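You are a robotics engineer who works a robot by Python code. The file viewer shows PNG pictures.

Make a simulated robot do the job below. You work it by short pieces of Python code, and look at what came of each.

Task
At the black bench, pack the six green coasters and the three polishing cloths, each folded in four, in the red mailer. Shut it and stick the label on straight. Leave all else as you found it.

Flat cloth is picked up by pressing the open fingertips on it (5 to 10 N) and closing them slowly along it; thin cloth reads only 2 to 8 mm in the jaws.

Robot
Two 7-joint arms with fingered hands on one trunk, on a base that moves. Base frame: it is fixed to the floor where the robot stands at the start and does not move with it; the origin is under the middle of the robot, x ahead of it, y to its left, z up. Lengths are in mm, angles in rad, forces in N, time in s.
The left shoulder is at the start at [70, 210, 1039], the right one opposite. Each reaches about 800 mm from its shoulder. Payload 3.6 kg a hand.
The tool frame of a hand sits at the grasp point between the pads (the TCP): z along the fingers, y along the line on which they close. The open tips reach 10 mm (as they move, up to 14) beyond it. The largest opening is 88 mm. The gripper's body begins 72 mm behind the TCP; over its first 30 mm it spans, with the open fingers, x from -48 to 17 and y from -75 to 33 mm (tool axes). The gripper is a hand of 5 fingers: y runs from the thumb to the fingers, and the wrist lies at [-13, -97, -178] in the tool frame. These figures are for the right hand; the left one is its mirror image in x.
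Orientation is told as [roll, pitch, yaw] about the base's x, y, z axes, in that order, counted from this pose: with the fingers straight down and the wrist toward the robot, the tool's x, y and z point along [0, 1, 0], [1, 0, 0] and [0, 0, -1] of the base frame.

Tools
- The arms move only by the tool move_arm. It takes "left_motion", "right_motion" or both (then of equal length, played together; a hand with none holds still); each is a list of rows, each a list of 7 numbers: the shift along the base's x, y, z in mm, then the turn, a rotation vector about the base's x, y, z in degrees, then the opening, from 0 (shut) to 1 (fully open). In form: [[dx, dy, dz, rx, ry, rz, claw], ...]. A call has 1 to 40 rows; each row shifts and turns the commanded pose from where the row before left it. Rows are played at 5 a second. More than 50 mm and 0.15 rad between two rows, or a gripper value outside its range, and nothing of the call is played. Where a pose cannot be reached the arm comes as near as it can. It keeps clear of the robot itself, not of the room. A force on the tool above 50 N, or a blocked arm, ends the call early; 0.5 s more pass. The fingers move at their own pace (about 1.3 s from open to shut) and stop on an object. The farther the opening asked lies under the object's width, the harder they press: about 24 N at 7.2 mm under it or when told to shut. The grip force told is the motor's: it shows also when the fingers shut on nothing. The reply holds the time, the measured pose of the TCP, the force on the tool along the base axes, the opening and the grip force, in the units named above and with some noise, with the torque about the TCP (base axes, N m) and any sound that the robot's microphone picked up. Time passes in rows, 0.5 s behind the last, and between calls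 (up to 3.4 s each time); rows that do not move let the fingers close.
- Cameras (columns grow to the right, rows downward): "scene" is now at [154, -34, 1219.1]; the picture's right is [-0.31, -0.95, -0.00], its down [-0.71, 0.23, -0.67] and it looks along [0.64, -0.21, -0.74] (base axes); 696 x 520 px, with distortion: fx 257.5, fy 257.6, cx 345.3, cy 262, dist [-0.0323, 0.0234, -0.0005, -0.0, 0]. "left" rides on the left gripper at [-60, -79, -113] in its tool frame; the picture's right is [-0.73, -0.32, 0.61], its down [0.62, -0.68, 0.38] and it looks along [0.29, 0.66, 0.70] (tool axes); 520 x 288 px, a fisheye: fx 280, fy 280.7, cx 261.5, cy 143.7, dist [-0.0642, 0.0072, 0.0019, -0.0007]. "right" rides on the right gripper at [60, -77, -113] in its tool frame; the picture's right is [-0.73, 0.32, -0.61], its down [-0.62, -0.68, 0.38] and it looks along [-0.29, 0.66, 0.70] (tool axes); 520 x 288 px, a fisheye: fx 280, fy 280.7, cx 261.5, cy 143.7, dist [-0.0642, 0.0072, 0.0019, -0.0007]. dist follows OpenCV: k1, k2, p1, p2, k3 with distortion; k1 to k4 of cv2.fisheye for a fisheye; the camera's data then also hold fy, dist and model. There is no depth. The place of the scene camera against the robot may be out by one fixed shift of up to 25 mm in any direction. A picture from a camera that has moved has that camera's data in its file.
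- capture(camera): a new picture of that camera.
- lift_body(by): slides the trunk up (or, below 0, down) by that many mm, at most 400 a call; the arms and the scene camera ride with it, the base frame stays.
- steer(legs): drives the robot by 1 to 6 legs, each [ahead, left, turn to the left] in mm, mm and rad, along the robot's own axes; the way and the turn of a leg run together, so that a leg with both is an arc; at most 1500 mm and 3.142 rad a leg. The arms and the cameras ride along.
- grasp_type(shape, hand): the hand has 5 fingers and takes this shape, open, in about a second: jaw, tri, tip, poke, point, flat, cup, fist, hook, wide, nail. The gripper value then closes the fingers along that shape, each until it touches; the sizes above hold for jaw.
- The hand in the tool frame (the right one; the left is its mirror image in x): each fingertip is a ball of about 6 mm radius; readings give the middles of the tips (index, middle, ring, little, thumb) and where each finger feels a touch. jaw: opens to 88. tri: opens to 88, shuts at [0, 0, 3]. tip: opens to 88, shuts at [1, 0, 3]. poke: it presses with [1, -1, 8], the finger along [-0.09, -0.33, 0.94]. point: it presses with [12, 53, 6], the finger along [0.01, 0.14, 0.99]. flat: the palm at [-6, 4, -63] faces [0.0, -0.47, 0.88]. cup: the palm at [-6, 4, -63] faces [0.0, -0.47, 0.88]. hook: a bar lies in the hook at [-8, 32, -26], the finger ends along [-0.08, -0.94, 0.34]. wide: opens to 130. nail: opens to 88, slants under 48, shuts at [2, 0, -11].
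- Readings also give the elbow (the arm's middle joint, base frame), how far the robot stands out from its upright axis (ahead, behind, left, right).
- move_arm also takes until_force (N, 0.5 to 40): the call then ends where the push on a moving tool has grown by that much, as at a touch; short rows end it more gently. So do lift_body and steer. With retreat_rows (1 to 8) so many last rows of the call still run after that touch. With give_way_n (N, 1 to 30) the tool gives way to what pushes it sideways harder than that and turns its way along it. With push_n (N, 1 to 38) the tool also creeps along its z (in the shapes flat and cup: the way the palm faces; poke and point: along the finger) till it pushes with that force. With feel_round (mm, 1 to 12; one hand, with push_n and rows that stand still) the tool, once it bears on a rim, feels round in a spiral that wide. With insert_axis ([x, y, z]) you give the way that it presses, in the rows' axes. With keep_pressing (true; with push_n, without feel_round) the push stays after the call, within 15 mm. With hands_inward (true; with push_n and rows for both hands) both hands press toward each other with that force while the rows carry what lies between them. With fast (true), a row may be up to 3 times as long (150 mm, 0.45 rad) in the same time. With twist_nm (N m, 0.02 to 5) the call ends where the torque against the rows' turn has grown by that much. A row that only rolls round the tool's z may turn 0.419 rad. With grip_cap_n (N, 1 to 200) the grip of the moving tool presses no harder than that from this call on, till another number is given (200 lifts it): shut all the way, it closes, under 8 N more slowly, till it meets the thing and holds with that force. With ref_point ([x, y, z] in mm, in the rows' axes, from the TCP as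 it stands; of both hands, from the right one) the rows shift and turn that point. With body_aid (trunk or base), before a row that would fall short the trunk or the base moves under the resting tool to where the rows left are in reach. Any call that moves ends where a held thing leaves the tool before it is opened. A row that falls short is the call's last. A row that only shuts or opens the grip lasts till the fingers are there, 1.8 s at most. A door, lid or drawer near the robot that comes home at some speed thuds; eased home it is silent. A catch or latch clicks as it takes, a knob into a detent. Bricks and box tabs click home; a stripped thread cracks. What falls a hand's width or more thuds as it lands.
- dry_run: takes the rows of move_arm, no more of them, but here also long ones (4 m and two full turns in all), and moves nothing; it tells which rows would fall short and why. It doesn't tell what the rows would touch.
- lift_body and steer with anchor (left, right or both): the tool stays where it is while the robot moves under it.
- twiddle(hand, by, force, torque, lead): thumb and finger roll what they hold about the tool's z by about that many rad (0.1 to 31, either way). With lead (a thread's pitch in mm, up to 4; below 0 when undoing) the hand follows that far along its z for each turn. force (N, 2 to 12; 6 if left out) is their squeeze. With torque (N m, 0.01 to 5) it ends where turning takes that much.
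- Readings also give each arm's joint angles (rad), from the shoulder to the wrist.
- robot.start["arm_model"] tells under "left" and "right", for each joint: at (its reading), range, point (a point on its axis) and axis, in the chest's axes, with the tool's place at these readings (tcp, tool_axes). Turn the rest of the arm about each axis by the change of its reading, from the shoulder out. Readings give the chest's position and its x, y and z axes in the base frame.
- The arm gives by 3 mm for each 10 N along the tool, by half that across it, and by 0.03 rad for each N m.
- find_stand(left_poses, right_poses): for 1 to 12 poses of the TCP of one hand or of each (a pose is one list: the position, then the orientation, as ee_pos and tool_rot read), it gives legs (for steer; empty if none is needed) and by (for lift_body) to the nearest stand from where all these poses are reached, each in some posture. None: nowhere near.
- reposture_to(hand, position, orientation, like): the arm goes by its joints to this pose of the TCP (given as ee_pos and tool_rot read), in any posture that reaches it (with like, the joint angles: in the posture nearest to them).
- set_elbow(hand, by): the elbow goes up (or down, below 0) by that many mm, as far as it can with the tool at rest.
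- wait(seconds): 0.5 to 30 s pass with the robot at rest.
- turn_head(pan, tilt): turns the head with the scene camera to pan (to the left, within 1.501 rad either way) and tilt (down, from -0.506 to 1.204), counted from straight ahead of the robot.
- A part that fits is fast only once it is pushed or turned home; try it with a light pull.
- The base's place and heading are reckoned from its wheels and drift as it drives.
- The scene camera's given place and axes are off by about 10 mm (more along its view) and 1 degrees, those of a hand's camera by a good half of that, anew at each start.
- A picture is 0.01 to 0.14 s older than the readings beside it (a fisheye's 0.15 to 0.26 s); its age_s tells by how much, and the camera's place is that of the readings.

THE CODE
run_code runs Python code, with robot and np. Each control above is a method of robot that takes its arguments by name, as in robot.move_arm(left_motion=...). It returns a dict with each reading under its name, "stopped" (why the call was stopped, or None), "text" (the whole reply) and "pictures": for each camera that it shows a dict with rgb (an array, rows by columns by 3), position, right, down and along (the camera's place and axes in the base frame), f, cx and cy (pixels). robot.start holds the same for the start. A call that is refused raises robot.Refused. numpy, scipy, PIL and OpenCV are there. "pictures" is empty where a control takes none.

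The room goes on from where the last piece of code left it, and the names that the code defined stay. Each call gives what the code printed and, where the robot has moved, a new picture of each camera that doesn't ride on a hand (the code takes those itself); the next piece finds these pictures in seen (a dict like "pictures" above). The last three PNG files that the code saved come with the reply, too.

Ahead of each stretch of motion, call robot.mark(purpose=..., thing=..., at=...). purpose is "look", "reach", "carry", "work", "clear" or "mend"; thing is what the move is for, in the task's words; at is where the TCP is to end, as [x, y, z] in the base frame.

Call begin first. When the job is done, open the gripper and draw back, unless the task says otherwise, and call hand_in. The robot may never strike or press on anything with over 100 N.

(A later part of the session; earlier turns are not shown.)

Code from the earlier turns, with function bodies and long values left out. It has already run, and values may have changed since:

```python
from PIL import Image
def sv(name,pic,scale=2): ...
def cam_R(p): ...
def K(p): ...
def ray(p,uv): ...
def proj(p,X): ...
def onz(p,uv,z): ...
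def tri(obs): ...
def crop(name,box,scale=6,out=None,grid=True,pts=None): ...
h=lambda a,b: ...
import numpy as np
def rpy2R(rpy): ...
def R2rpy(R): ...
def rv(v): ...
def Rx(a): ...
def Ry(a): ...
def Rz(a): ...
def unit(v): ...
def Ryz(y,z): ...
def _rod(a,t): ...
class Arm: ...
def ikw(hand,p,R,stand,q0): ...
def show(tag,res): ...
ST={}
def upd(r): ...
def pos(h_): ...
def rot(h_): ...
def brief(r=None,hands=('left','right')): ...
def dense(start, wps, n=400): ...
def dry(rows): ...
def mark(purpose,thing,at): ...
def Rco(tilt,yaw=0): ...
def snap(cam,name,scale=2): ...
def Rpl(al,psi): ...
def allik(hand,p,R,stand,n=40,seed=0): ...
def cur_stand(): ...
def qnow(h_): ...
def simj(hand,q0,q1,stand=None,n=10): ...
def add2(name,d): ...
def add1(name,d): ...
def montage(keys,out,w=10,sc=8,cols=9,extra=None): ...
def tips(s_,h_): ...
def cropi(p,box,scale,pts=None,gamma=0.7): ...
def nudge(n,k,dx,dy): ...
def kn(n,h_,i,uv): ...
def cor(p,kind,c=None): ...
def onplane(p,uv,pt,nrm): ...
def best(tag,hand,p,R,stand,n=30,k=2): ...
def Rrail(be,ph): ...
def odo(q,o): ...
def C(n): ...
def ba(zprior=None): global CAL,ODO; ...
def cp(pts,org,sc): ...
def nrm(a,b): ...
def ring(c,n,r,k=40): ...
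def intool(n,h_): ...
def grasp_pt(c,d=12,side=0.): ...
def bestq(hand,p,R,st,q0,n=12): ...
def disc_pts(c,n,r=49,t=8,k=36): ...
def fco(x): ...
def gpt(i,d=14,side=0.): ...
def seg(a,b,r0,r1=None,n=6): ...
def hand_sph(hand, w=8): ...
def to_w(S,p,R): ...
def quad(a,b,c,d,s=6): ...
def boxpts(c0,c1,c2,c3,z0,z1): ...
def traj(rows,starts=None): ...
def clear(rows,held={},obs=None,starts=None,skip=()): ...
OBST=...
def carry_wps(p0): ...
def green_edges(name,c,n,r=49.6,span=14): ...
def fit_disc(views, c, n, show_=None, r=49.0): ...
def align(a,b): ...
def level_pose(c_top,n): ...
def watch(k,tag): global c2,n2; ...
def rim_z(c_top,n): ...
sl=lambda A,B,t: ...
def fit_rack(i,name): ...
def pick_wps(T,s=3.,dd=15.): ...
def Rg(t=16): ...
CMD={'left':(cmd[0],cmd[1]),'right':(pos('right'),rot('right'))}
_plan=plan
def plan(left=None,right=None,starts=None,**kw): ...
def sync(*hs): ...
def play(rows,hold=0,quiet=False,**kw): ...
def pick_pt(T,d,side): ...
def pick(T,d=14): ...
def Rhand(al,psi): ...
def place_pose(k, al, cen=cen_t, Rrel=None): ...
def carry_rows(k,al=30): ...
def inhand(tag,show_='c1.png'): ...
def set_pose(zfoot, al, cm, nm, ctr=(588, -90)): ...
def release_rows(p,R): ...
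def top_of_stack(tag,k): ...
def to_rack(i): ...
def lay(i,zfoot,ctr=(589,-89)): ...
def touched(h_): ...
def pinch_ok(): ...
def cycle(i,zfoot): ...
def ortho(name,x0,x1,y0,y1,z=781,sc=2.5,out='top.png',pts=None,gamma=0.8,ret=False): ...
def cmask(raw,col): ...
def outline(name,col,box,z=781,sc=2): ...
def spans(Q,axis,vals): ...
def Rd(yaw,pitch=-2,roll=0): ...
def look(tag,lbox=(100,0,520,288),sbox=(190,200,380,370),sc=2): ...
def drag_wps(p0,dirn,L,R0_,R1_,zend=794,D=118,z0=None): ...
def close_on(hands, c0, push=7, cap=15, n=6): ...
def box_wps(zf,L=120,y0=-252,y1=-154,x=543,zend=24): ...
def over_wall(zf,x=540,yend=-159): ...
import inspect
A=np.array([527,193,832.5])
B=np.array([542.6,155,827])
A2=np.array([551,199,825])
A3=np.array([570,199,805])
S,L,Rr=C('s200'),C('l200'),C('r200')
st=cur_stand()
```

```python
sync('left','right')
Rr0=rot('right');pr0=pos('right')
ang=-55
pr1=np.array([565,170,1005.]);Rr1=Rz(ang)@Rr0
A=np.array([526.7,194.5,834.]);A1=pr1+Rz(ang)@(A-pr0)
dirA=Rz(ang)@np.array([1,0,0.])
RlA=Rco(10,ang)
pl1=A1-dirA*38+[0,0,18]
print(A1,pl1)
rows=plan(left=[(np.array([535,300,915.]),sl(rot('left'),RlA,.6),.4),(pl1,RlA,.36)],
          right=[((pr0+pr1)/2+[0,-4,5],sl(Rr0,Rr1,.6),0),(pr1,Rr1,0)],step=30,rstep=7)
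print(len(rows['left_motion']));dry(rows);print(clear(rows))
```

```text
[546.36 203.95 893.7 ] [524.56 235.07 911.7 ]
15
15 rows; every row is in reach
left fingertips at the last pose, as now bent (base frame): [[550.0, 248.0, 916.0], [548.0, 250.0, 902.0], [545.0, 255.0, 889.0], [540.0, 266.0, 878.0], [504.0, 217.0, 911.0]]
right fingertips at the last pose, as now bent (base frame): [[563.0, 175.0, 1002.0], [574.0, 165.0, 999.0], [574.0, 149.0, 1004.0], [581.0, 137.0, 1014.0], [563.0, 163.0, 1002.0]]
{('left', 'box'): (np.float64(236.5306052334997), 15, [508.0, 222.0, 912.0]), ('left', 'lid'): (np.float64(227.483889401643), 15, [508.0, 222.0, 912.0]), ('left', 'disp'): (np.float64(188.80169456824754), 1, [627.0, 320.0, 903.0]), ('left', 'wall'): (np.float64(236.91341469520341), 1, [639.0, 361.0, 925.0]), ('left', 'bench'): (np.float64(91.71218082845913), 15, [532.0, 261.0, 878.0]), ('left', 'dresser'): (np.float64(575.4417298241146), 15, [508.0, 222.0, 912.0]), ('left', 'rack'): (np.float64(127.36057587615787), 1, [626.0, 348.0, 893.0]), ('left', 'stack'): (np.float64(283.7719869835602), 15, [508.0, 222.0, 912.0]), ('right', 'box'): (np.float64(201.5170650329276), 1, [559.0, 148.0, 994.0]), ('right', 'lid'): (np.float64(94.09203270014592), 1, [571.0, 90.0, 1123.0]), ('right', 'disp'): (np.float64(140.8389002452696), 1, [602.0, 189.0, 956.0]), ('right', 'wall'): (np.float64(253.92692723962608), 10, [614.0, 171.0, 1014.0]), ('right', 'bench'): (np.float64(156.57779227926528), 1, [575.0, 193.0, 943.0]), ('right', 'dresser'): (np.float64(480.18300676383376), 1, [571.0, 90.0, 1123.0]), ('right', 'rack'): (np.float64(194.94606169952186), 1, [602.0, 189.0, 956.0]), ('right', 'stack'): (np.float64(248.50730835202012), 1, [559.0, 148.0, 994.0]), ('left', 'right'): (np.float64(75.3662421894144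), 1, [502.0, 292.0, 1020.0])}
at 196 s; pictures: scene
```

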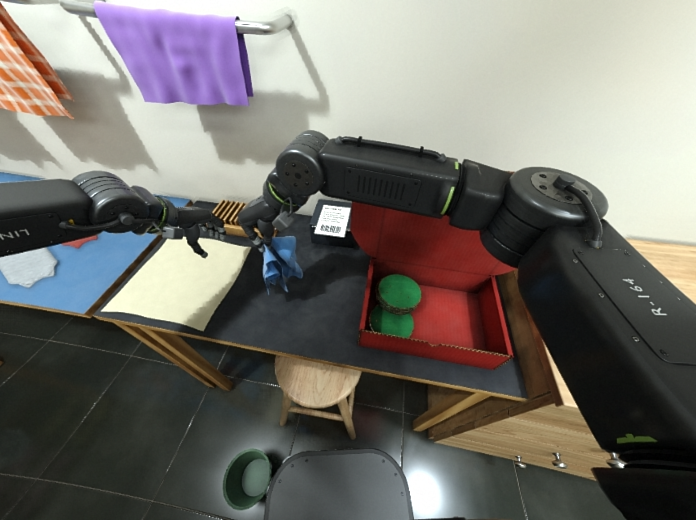

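```python
def mk(purpose,thing,at): robot.mark(purpose=purpose,thing=thing,at=[float(round(v)) for v in at])
def clr(rows,**kw):
    d=clear(rows,**kw)
    print({k[0][0]+':'+k[1]:(round(float(v[0])),v[1]) for k,v in d.items() if v[0]<45})
mk('mend','blue polishing cloth',A1)
r=play(rows,hold=2)
look('201',sbox=(200,170,340,310))
```

```text
t 200.9 stopped: None
  left [524.4, 235.9, 911.3] [-1.393, 0.009, 0.614] F [2.0, -0.6, -1.0] w 32.9 gf 0.0 q [-0.26, 0.8, -0.07, 2.24, -2.5, 0.32, -1.57] elb [61.0, 401.0, 903.0]
  right [565.1, 169.8, 1004.8] [0.051, -0.005, 0.466] F [0.8, 0.3, -0.5] w 0.0 gf 6.6 q [1.9, 0.14, -1.72, 1.69, 1.25, -1.21, 1.39] elb [489.0, -187.0, 1212.0]
  ! left_mean force: [2.13, -0.43, -1.17]
  ! right_mean force: [0.59, 0.24, -0.54]
  ! left joints allow a turn about the tool's z of: [2.269, -6.283]
  ! right joints allow a turn about the tool's z of: [0.873, -1.92]
at 202 s; pictures: scene, c2.png, c1.png
```

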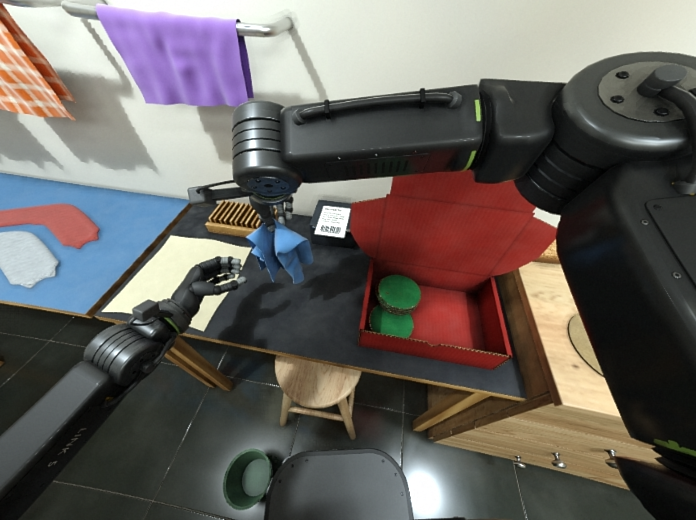

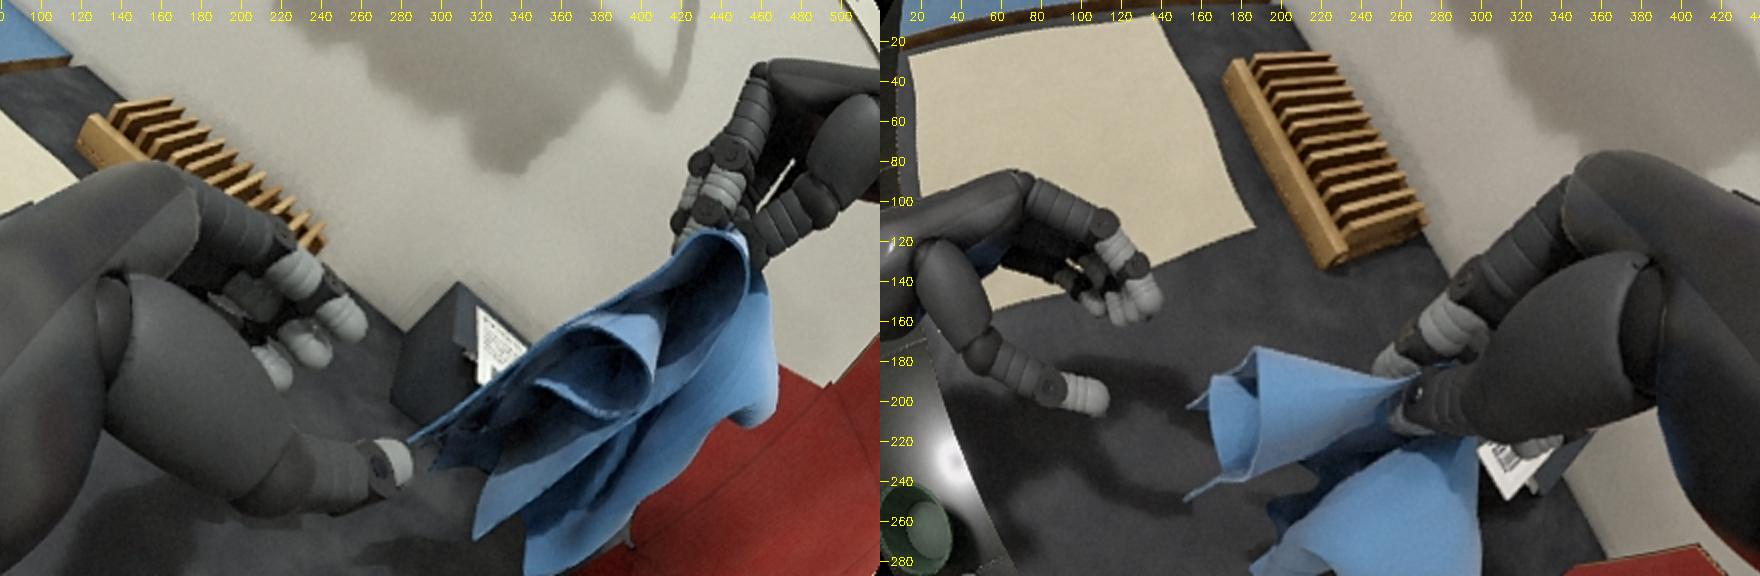

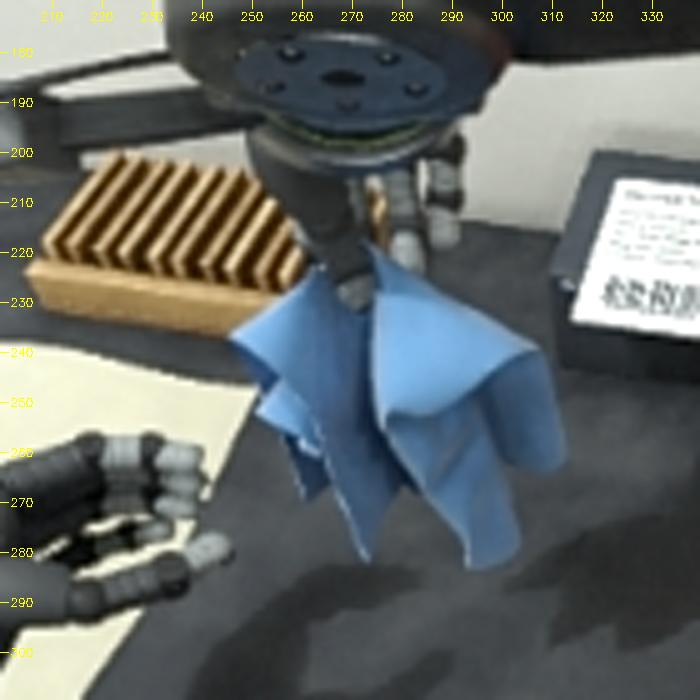

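```python
S,L,Rr=C('s201'),C('l201'),C('r201')
Image.fromarray(cropi('l201',(260,130,420,288),6,None,.7)).save('c1.png')
Image.fromarray(cropi('r201',(140,160,240,260),8,None,.7)).save('c2.png')
def tl(X,hh='left'): return (rot(hh).T@(np.array(X)-pos(hh))).round(1)
for nm,obs in {'A':[(S,(260,269.5)),(L,(282,221)),(Rr,(153,203.5))],'A2':[(L,(282,221)),(Rr,(153,203.5))],'B':[(S,(273,282)),(L,(316,270)),(Rr,(152,249.5))]}.items():
    X,e=tri(obs);print(nm,X,e,tl(X))
print(tips(ST,'left'))
```

```text
A [545.3 203.9 894.2] [0.8 0.3 0.9] [10.1 -1.2 40.6]
A2 [546.  203.3 893.1] [0.2 0.2] [11.  -1.  41.7]
B [522.9 170.5 891.5] [1.6 0.9 1. ] [ 10.5 -38.7  55.3]
[[544.39 245.96 915.28]
 [543.85 247.57 902.26]
 [539.75 251.27 888.71]
 [535.16 263.67 876.95]
 [506.13 221.54 910.89]]
at 202 s; pictures: c1.png, c2.png
```

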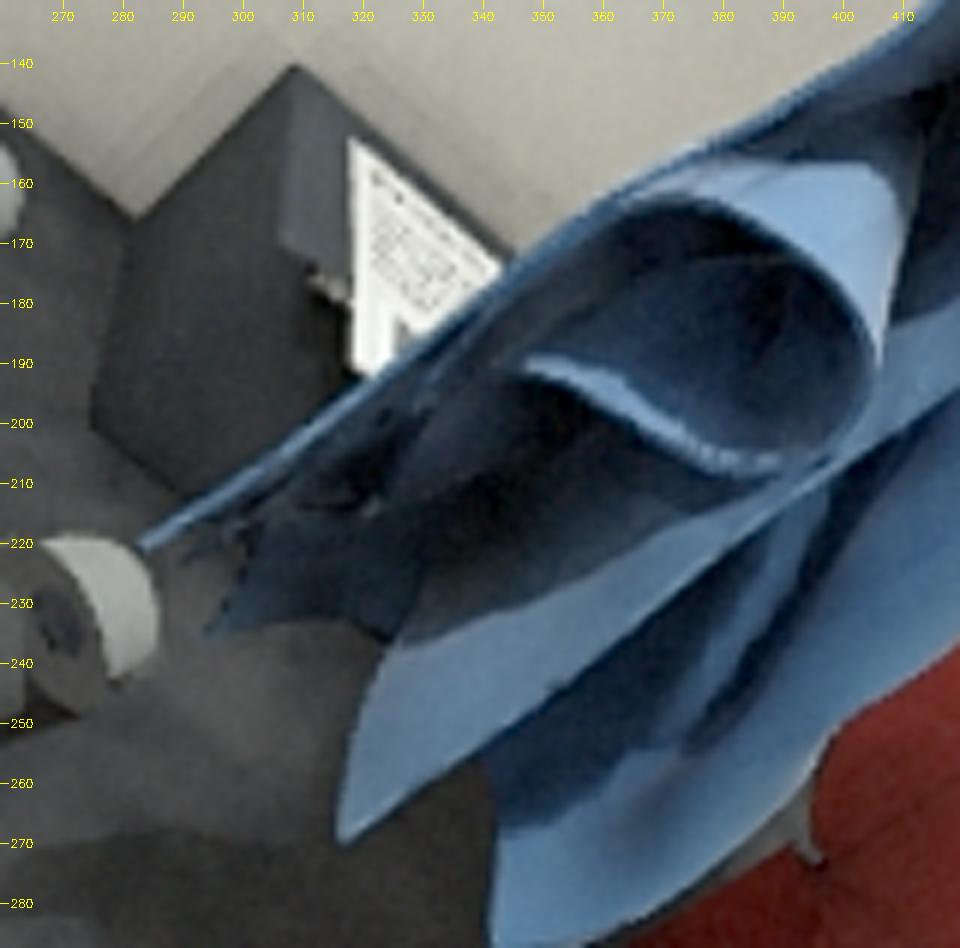

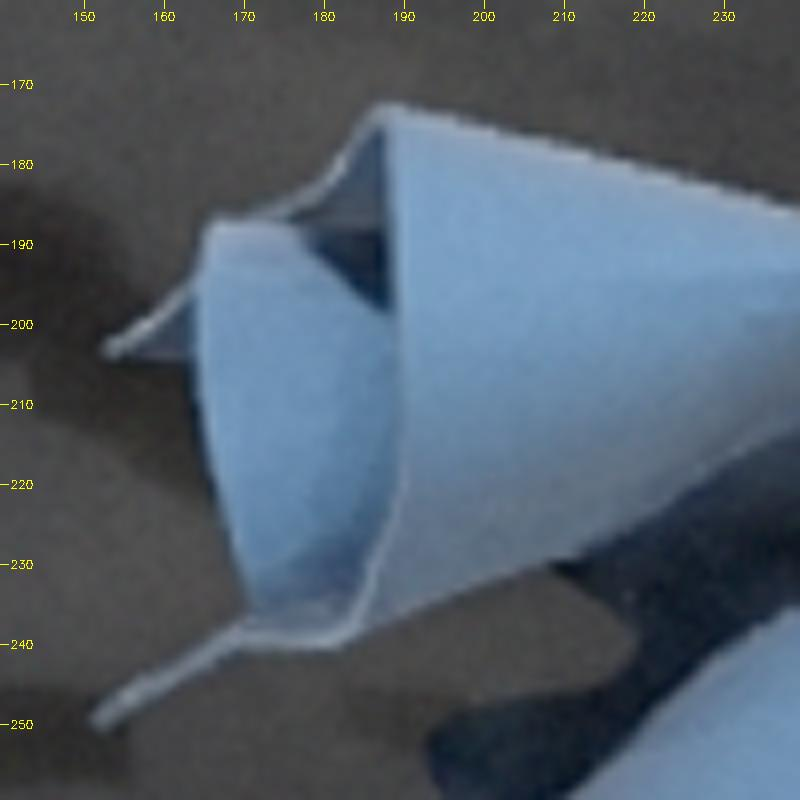

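```python
sync('left')
pl2=pos('left')+rot('left')@np.array([-5.5,-1,51])
mk('mend','blue polishing cloth',pl2)
rows=plan(left=[(pl2,rot('left'),.3)],step=16)
rows['left_motion']+=[[0,0,0,0,0,0,.15],[0,0,0,0,0,0,0]]
r=play(rows,hold=1,grip_cap_n=15)
look('202',sbox=(200,170,340,310))
```

```text
t 205.2 stopped: None
  left [553.1, 193.2, 907.9] [-1.393, 0.007, 0.613] F [1.6, -0.5, -1.2] w 0.0 gf 0.1 q [-0.12, 0.58, -0.17, 2.21, -2.56, 0.48, -1.67] elb [95.0, 351.0, 857.0]
  ! left_mean force: [1.72, -0.74, -1.24]
  ! right_mean force: [0.29, 0.34, -1.05]
  ! left joints allow a turn about the tool's z of: [2.269, -6.283]
at 206 s; pictures: scene, c2.png, c1.png
```

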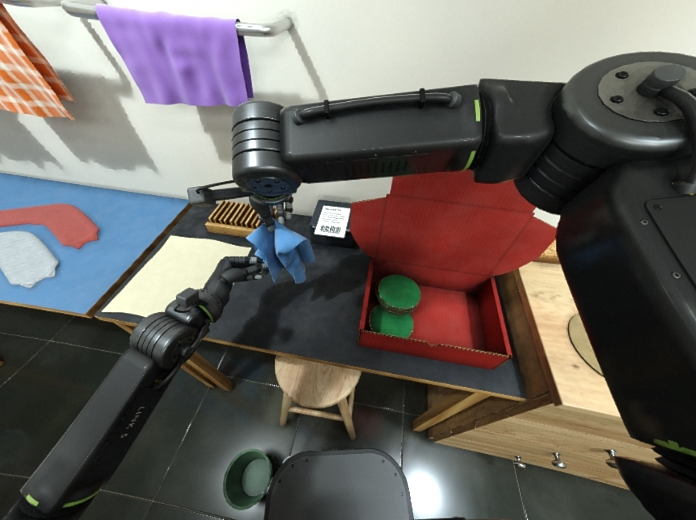

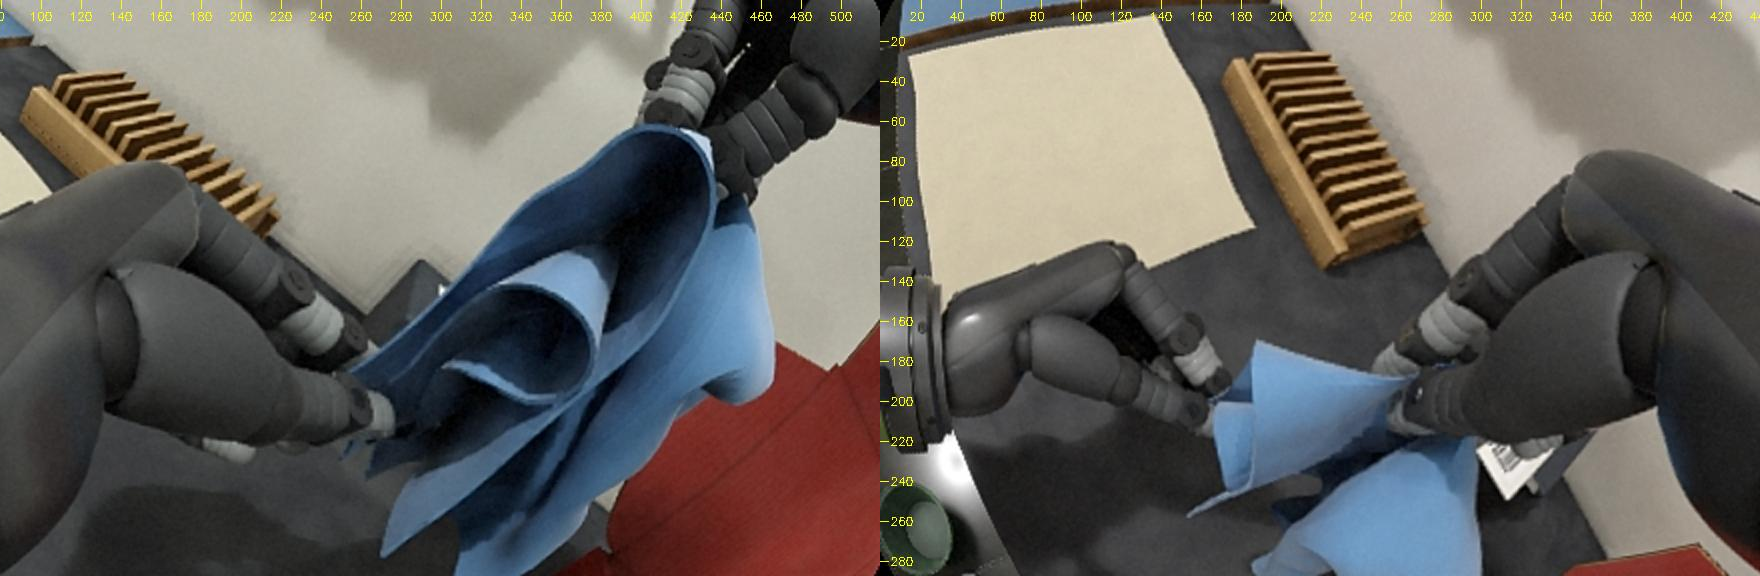

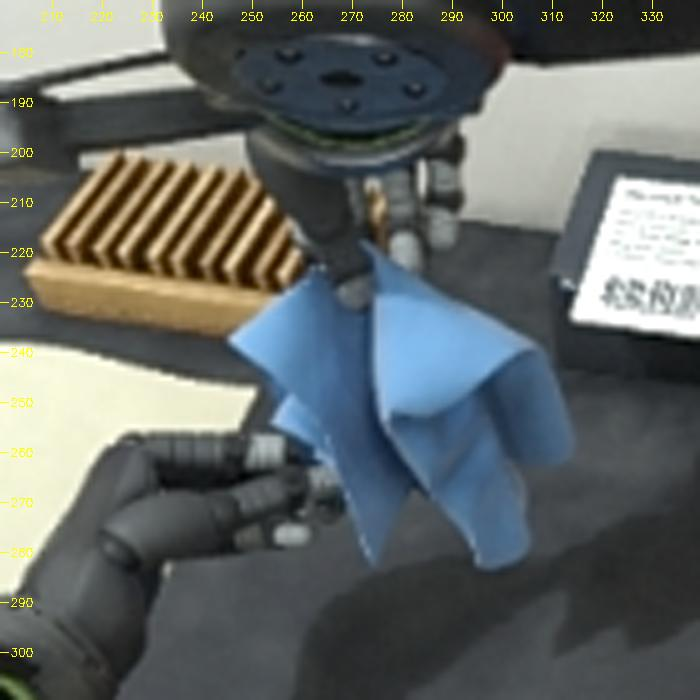

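```python
r=upd(robot.wait(seconds=0.5));brief(r,['left']);print(r['left_fingertips'])
snap('left','l203',0);snap('right','r203',0)
Image.fromarray(cropi('l203',(200,140,340,270),8,None,.6)).save('c1.png')
Image.fromarray(cropi('r203',(120,160,220,260),8,None,.6)).save('c2.png')
```

```text
t 206.6 stopped: None
  left [553.1, 193.2, 908.0] [-1.393, 0.007, 0.613] F [1.7, -0.6, -0.8] w 0.0 gf 15.2 q [-0.12, 0.58, -0.17, 2.21, -2.56, 0.48, -1.67] elb [95.0, 351.0, 857.0]
  ! left_mean force: [1.89, -0.74, -0.49]
  ! right_mean force: [0.2, 0.29, -1.41]
[[-6.1, 3.8, 4.2], [10.2, 1.5, 4.6], [23.6, -1.9, 0.2], [36.0, -0.9, -10.7], [0.0, -4.9, 4.4]]
at 207 s; pictures: scene, c1.png, c2.png
```

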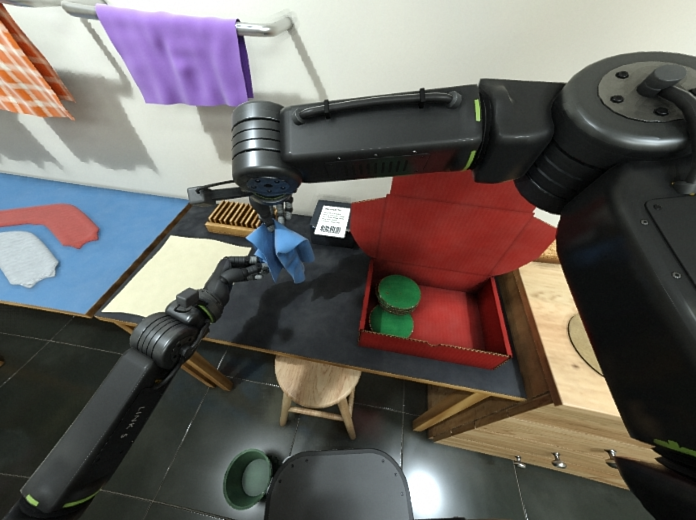

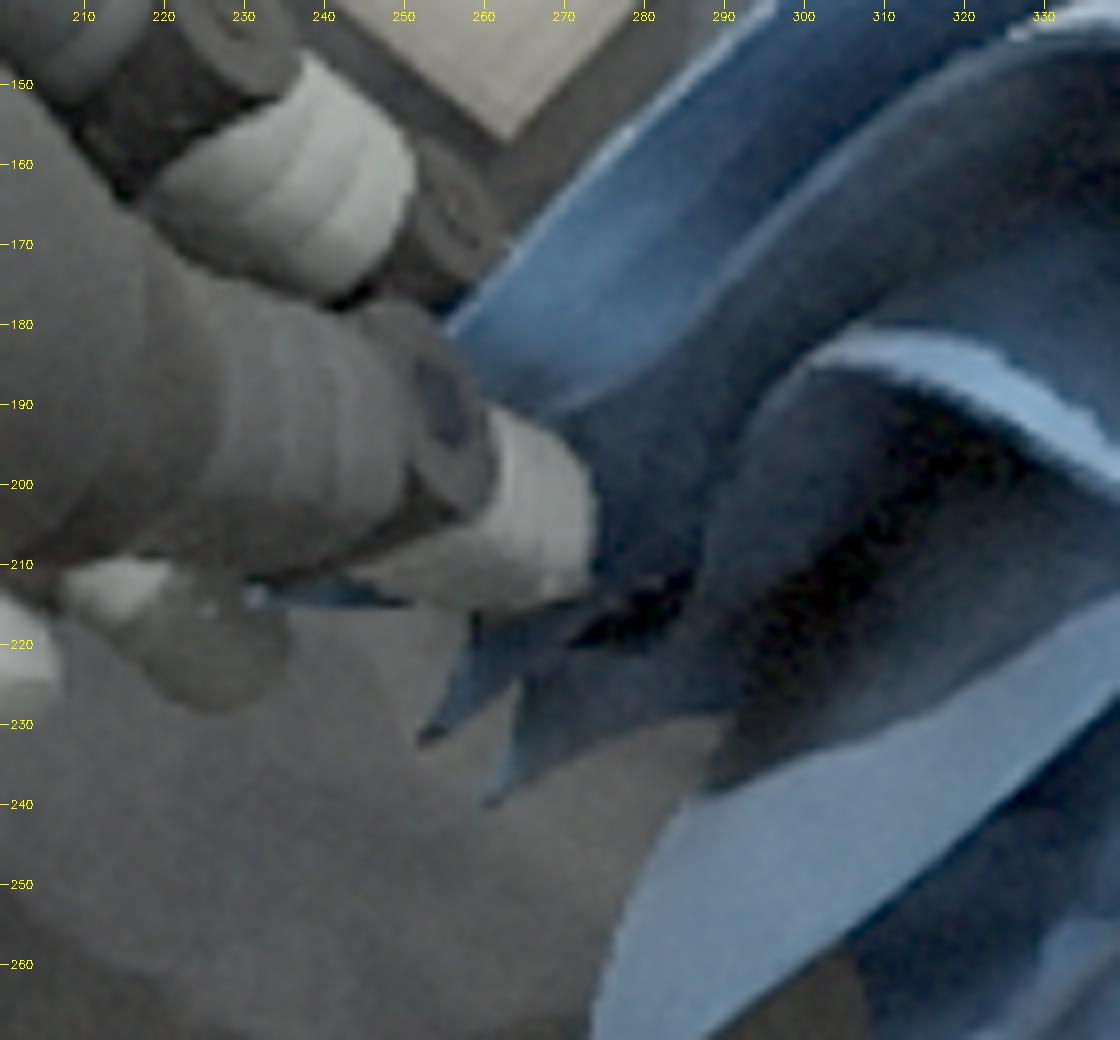

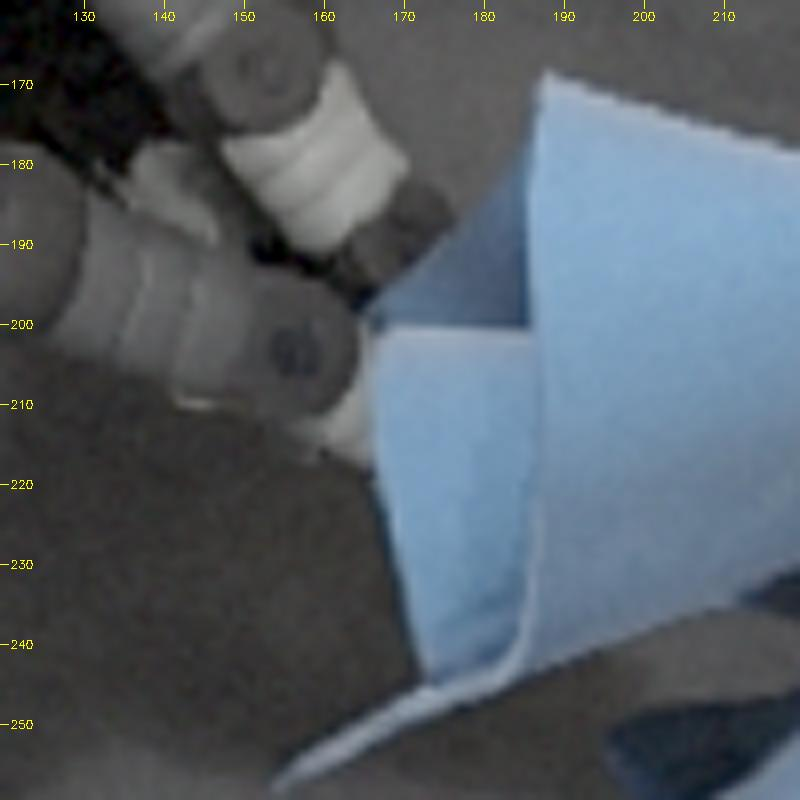

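```python
sync('left','right')
st=cur_stand()
def bq(hh,p,R):
    r=bestq(hh,np.array(p,float),R,st,qnow(hh))
    return None if r is None else (round(float(r[0]),2),r[1][0].round(2).tolist())
for p in [(560,230,1130),(590,200,1130)]:
  for nm,R in {'d0':Rd(0,0),'p-30':Rd(0,-30),'p-45':Rd(0,-45),'p-60':Rd(0,-60),'p-45 y-20':Rd(-20,-45),'co45':Rco(45,-55),'co30':Rco(30,-55),'co45b':Rco(45,-80)}.items():
    print(p,nm,(R[:,2]).round(2),bq('left',p,R))
```

```text
(560, 230, 1130) d0 [ 0.  0. -1.] (0.26, [-0.68, 2.3, 1.08, 1.92, -1.45, 1.15, -2.28])
(560, 230, 1130) p-30 [ 0.5   0.   -0.87] (0.19, [-0.48, 2.16, 0.8, 2.32, -2.23, 0.87, -1.67])
(560, 230, 1130) p-45 [ 0.71  0.   -0.71] (0.06, [0.94, 0.94, -0.55, 2.46, -2.67, 1.35, -2.21])
(560, 230, 1130) p-60 [ 0.87  0.   -0.5 ] None
(560, 230, 1130) p-45 y-20 [ 0.66 -0.24 -0.71] (0.18, [-0.65, 1.85, 0.83, 2.33, -2.6, 0.43, -1.8])
(560, 230, 1130) co45 [ 0.41 -0.58 -0.71] (0.3, [-0.54, 2.04, 0.86, 2.21, -1.82, 0.81, -1.17])
(560, 230, 1130) co30 [ 0.5  -0.71 -0.5 ] (0.23, [-0.57, 1.91, 0.8, 2.29, -2.1, 0.62, -0.91])
(560, 230, 1130) co45b [ 0.12 -0.7  -0.71] (0.38, [-0.77, 1.96, 1.05, 1.99, -1.22, 0.7, -2.11])
(590, 200, 1130) d0 [ 0.  0. -1.] (0.1, [-0.66, 2.47, 0.99, 1.81, -1.38, 1.05, -2.26])
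(590, 200, 1130) p-30 [ 0.5   0.   -0.87] (0.16, [-0.44, 2.41, 0.69, 2.23, -2.29, 0.76, -1.44])
(590, 200, 1130) p-45 [ 0.71  0.   -0.71] (0.04, [1.09, 0.84, -0.75, 2.37, -2.75, 1.37, -2.16])
(590, 200, 1130) p-60 [ 0.87  0.   -0.5 ] None
(590, 200, 1130) p-45 y-20 [ 0.66 -0.24 -0.71] (0.25, [1.04, 1.03, -0.68, 2.26, -2.35, 0.86, -2.42])
(590, 200, 1130) co45 [ 0.41 -0.58 -0.71] (0.32, [-0.53, 2.25, 0.79, 2.13, -1.85, 0.7, -1.02])
(590, 200, 1130) co30 [ 0.5  -0.71 -0.5 ] (0.29, [-0.59, 2.12, 0.75, 2.22, -2.25, 0.55, -0.64])
(590, 200, 1130) co45b [ 0.12 -0.7  -0.71] (0.38, [-0.78, 2.12, 1.0, 1.92, -1.21, 0.6, -2.05])
at 207 s; pictures: none, as the robot has not moved
```

```python
def RcoR(tilt,yaw=0): return Rz(yaw)@Ryz([0,-1,0],[np.cos(np.radians(tilt)),0,-np.sin(np.radians(tilt))])
pl,Rl=CMD['left'];pr,Rr_=CMD['right']
RlH=Rd(-20,-30);RrH=RcoR(20,60)
r1=plan(left=[(pl+[0,3,0],Rl,0)],right=[(pr+[0,0,6],Rr_,.5)],n=3)
rows=plan(left=[(pl+[-3,18,10],Rl,0),(np.array([550,235,1010.]),sl(Rl,RlH,.5),0),(np.array([560,235,1125.]),RlH,0)],
          right=[(pr+[-5,-45,25],sl(Rr_,RrH,.08),.55),(np.array([520,80,990.]),sl(Rr_,RrH,.55),.5),(np.array([500,85,925.]),RrH,.45)],step=35,rstep=7.5,
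          starts={'left':(pl+[0,3,0],Rl,0),'right':(pr+[0,0,6],Rr_,.5)})
rows={k:r1[k]+rows[k] for k in rows}
print(len(rows['left_motion']));dry(rows);clr(rows)
```

```text
18
18 rows; right hand would fall short: row 14, 15, 16, 17, 18 (row 14: joint 6, 7 at its end (1 is at the shoulder); short by 13.0 mm and 0.122 rad; another posture of the arm reaches the last pose; with body_aid the robot looks for a place from which the rows are in reach)
left fingertips at the last pose, as now bent (base frame): [[563.0, 227.0, 1124.0], [567.0, 243.0, 1123.0], [567.0, 257.0, 1124.0], [568.0, 270.0, 1134.0], [558.0, 236.0, 1119.0]]
right fingertips at the last pose, as now bent (base frame): [[503.0, 88.0, 929.0], [506.0, 83.0, 915.0], [495.0, 79.0, 903.0], [489.0, 65.0, 895.0], [496.0, 88.0, 919.0]]
{}
at 207 s; pictures: scene
```

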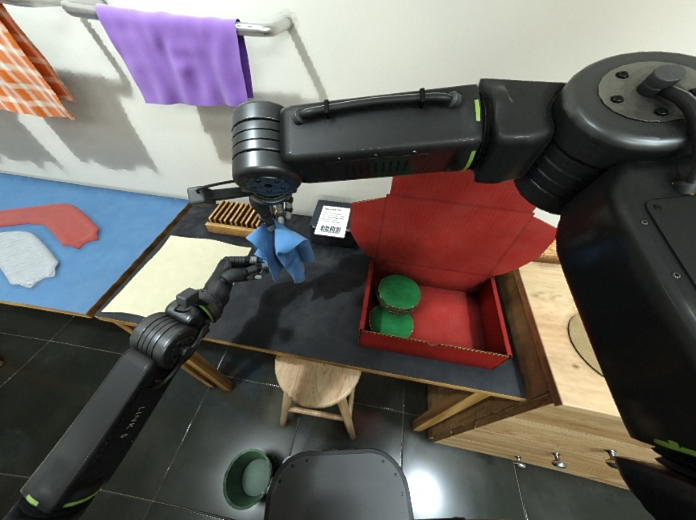

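```python
am=robot.start['arm_model']
print([j['range'] for j in am['right']['joints']] if 'joints' in am['right'] else am['right'])
for p in [(500,85,925),(530,160,900)]:
  for t,y in [(20,60),(20,80),(20,100),(45,60),(45,80),(45,100),(60,90),(0,60),(0,90)]:
    R=RcoR(t,y);r=ikw('right',np.array(p,float),R,st,qnow('right'))
    print(p,t,y,np.round(r[0],2),np.round(r[1:3],2),bq('right',p,R))
```

```text
{'at': [0.52849, 1.47445, -0.27489, 2.20383, 1.25297, -1.31685, 0.68033], 'range': [[-1.15192, 2.96706], [-0.40143, 2.56563], [-2.56563, 2.56563], [0.03491, 2.51327], [-2.86234, 2.86234], [-1.41372, 1.41372], [-3.00197, 3.00197]], 'point': [[67.4, -141.1, 0.5], [67.4, -209.0, 0.6], [71.9, -300.6, -7.0], [110.5, -513.6, -17.1], [198.3, -479.7, 9.0], [346.9, -358.8, 59.2], [380.2, -358.9, 15.4]], 'axis': [[0.0, -1.0, 0.0012], [-0.8623, -0.0006, -0.5064], [0.0487, -0.9955, -0.0817], [-0.2511, -0.0914, 0.9636], [0.7506, 0.6102, 0.2535], [0.5021, -0.7761, 0.3815], [0.6043, -0.0007, -0.7967]], 'slides': [False, False, False, False, False, False, False], 'tcp': [444.3, -346.4, -118.4], 'tool_axes': [[-0.0012, 1.0, -0.0017], [1.0, 0.0012, 0.0032], [0.0032, -0.0017, -1.0]]}
(500, 85, 925) 20 60 [ 0.23  0.27 -1.04  2.35 -0.64 -1.36  2.18] [0.01 0.  ] (0.07, [0.2, 0.25, -1.02, 2.35, -0.64, -1.34, 2.15])
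(500, 85, 925) 20 80 [ 1.11  0.67 -1.73  2.38 -0.29 -1.21  2.86] [0.04 0.  ] (0.13, [0.74, 0.66, -1.36, 2.38, -0.26, -1.13, 2.54])
(500, 85, 925) 20 100 [ 0.98  0.83 -1.49  2.28 -0.04 -0.6   2.52] [0.07 0.01] (0.23, [0.67, 0.77, -1.15, 2.28, 0.2, -0.62, 2.11])
(500, 85, 925) 45 60 [ 1.79  0.37 -1.98  2.3   0.65 -1.38  2.97] [19.6  11.64] None
(500, 85, 925) 45 80 [ 1.63  0.47 -1.93  2.38  0.37 -1.38  2.8 ] [0.07 0.01] (0.08, [1.76, 0.42, -2.05, 2.38, 0.38, -1.34, 2.92])
(500, 85, 925) 45 100 [ 1.45  0.69 -1.75  2.33  0.42 -0.96  2.29] [0.01 0.  ] (0.18, [1.66, 0.65, -1.96, 2.33, 0.36, -0.89, 2.5])
(500, 85, 925) 60 90 [ 1.66  0.47 -1.83  2.31  0.66 -1.32  2.4 ] [0.01 0.  ] (0.2, [1.91, 0.38, -2.05, 2.31, 0.69, -1.16, 2.6])
(500, 85, 925) 0 60 [ 0.57  0.47 -1.48  2.23 -0.91 -1.38  2.94] [0. 0.] (0.2, [0.33, 0.43, -1.25, 2.23, -0.97, -1.2, 2.8])
(500, 85, 925) 0 90 [ 0.51  0.73 -1.22  2.22 -0.7  -0.56  2.97] [0. 0.] (0.29, [0.12, 0.53, -0.78, 2.22, -0.16, -0.38, 2.18])
(530, 160, 900) 20 60 [ 0.48  0.15 -1.21  2.02 -0.61 -1.38  2.41] [0.01 0.  ] (0.05, [0.46, 0.14, -1.19, 2.02, -0.62, -1.37, 2.39])
(530, 160, 900) 20 80 [ 1.08  0.42 -1.69  2.08 -0.26 -1.15  2.86] [0.02 0.  ] (0.37, [0.68, 0.39, -1.29, 2.08, -0.28, -1.05, 2.44])
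(530, 160, 900) 20 100 [ 0.96  0.55 -1.47  2.   -0.03 -0.59  2.47] [0.04 0.01] (0.51, [0.68, 0.49, -1.15, 2.0, 0.2, -0.61, 2.0])
(530, 160, 900) 45 60 [ 1.7   0.1  -1.97  1.96  0.66 -1.38  2.97] [14.43  8.53] None
(530, 160, 900) 45 80 [ 1.46  0.28 -1.82  2.07  0.35 -1.34  2.68] [0. 0.] (0.1, [1.68, 0.2, -2.01, 2.07, 0.42, -1.25, 2.9])
(530, 160, 900) 45 100 [ 1.4   0.44 -1.74  2.04  0.41 -0.92  2.29] [0. 0.] (0.48, [1.58, 0.39, -1.93, 2.04, 0.38, -0.85, 2.5])
(530, 160, 900) 60 90 [ 1.6   0.24 -1.83  1.99  0.66 -1.24  2.36] [0. 0.] (0.35, [1.85, 0.14, -2.06, 1.99, 0.73, -1.07, 2.59])
(530, 160, 900) 0 60 [ 0.57  0.24 -1.42  1.91 -0.91 -1.28  2.97] [0.04 0.  ] (0.18, [0.34, 0.18, -1.2, 1.91, -1.01, -1.08, 2.82])
(530, 160, 900) 0 90 [ 0.54  0.46 -1.21  1.93 -0.7  -0.51  2.91] [0. 0.] (0.58, [0.21, 0.26, -0.82, 1.93, -0.13, -0.34, 2.03])
at 207 s; pictures: none, as the robot has not moved
```

```python
RlH=Rd(-10,-20);RrH=RcoR(40,92)
r1=plan(left=[(pl+[0,3,0],Rl,0)],right=[(pr+[0,0,6],Rr_,.5)],n=3)
rows=plan(left=[(pl+[-3,18,10],Rl,0),(np.array([550,235,1010.]),sl(Rl,RlH,.5),0),(np.array([555,235,1125.]),RlH,0)],
          right=[(pr+[-5,-45,25],sl(Rr_,RrH,.1),.55),(np.array([545,85,990.]),sl(Rr_,RrH,.55),.5),(np.array([535,80,935.]),RrH,.45)],step=35,rstep=7.5,
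          starts={'left':(pl+[0,3,0],Rl,0),'right':(pr+[0,0,6],Rr_,.5)})
rows={k:r1[k]+rows[k] for k in rows}
print(len(rows['left_motion']));d=robot.dry_run(**{k:[[float(x) for x in r_] for r_ in v] for k,v in rows.items()});print(d['text'][:300]);clr(rows)
if 'every row is in reach' in d['text']:
    mk('mend','blue polishing cloth',[555,235,1125])
    r=play(rows,hold=3)
    look('204',sbox=(180,60,380,340))
```

```text
18
every row is in reach
left fingertips at the last pose, as now bent (base frame): [[559.0, 228.0, 1123.0], [560.0, 244.0, 1122.0], [558.0, 258.0, 1124.0], [558.0, 271.0, 1135.0], [552.0, 235.0, 1120.0]]
right fingertips at the last pose, as now bent (base frame): [[536.0, 86.0, 937.0], [541.0, 79.0,
{}
t 210.9 stopped: None
  left [555.1, 234.3, 1125.5] [-0.003, -0.353, -0.176] F [0.0, -1.3, -2.9] w 0.0 gf 14.7 q [1.34, 1.01, -0.76, 2.2, -1.99, 1.4, -2.43] elb [259.0, 467.0, 1097.0]
  right [534.3, 80.3, 935.5] [0.873, 0.002, 0.035] F [0.2, 2.4, -0.8] w 40.7 gf 0.1 q [1.43, 0.71, -1.72, 2.3, 0.34, -0.99, 2.43] elb [473.0, -357.0, 1078.0]
  ! left_mean force: [0.28, -1.2, -3.21]
  ! right_mean force: [0.09, 2.38, -0.66]
  ! left joints allow a turn about the tool's z of: [0.349, -2.094]
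  ! right joints allow a turn about the tool's z of: [1.222, -6.283]
at 212 s; pictures: scene, c2.png, c1.png
```

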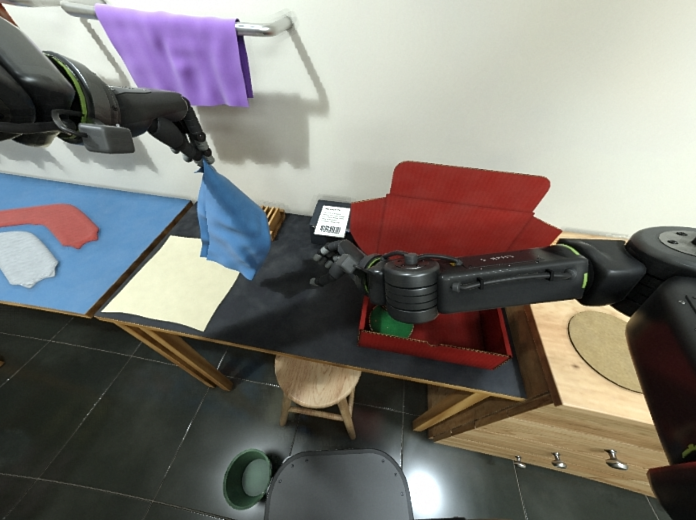

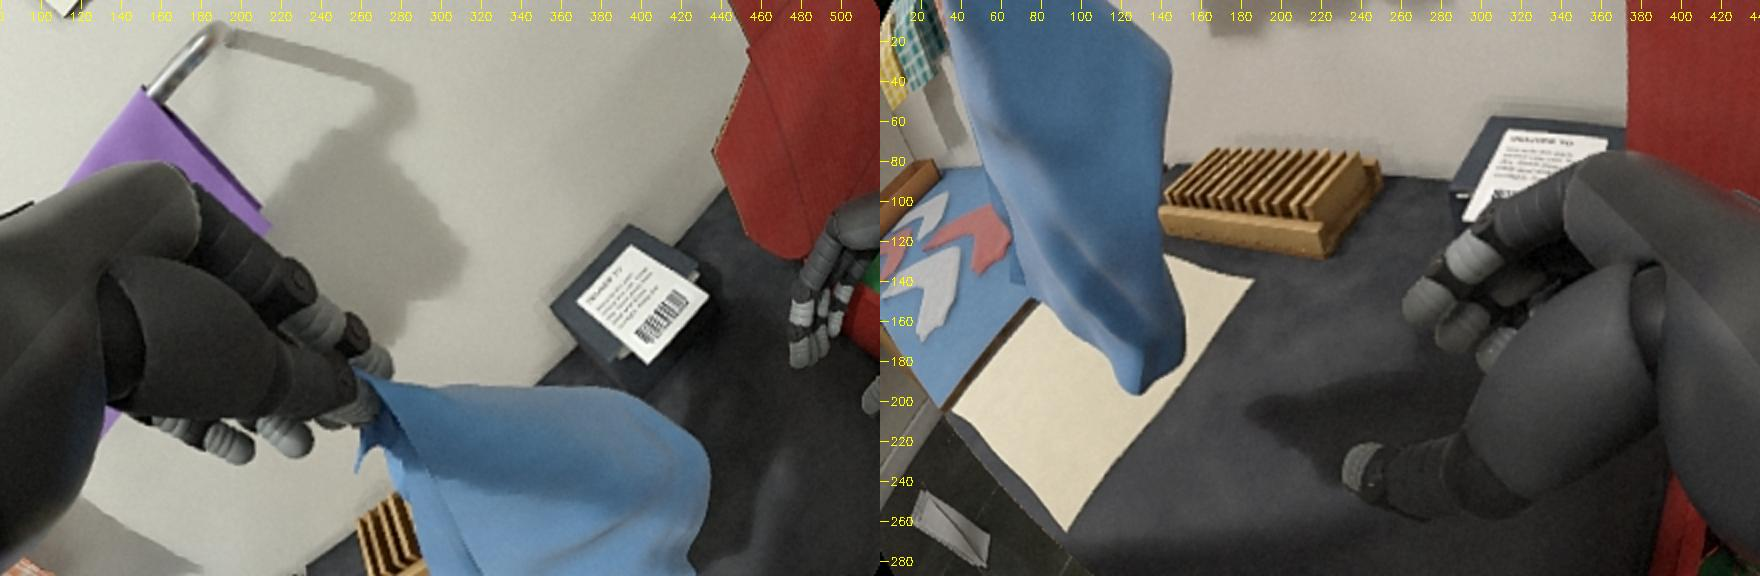

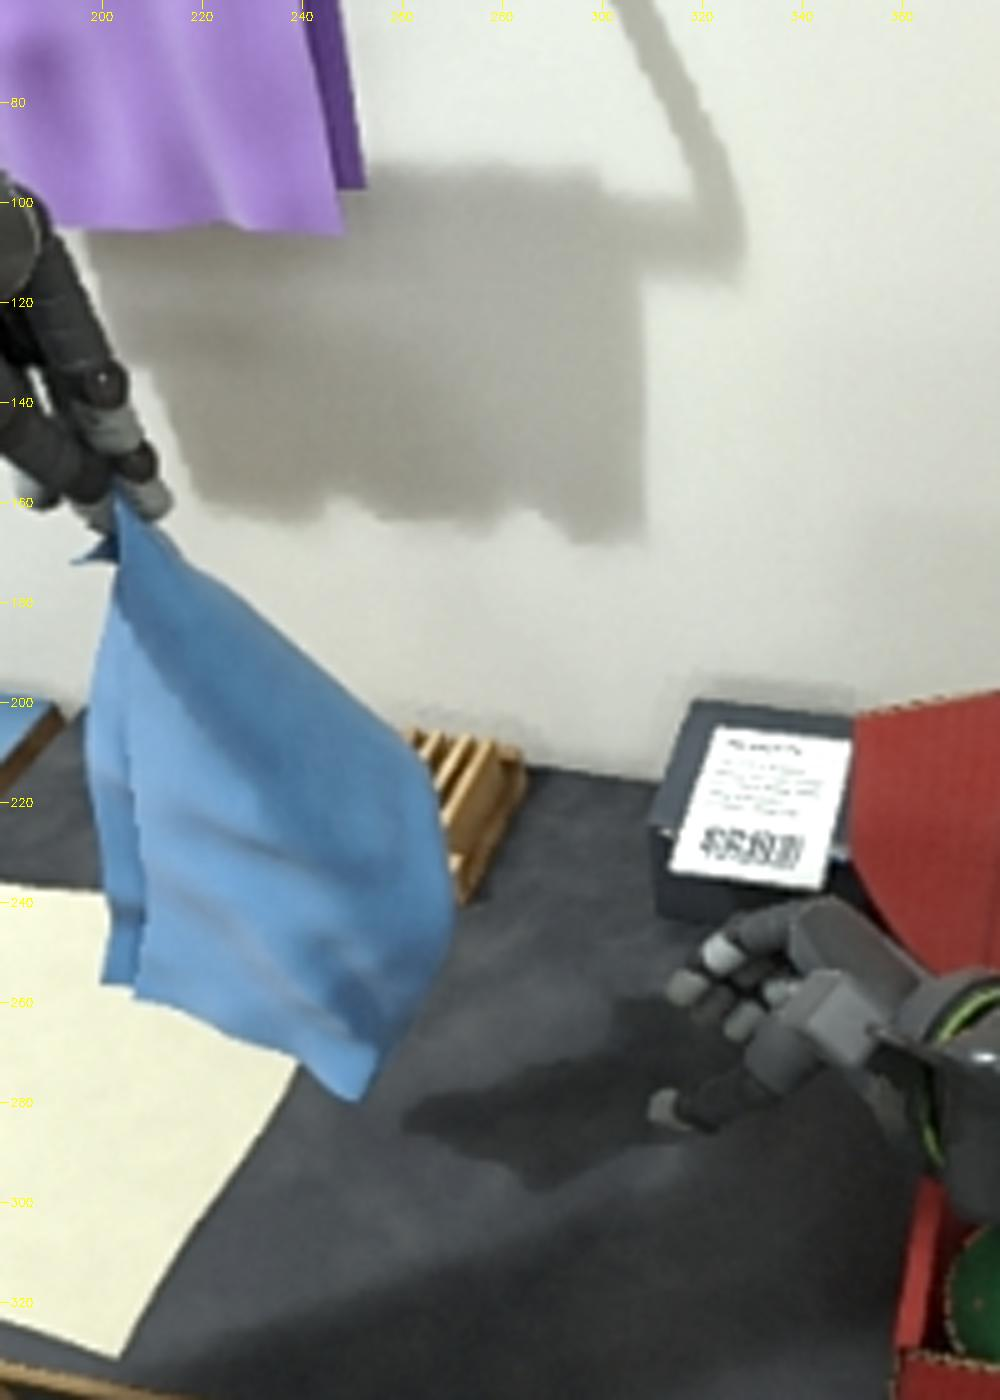

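```python
snap('left','l205',0);snap('right','r205',0);snap('scene','s205',0)
Image.fromarray(cropi('s205',(180,140,290,290),8,None,.8)).save('c1.png')
Image.fromarray(cropi('r205',(0,0,180,210),6,None,.7)).save('c2.png')
Image.fromarray(cropi('l205',(220,160,450,288),6,None,.8)).save('c3.png')
```

```text
at 212 s; pictures: c1.png, c2.png, c3.png
```

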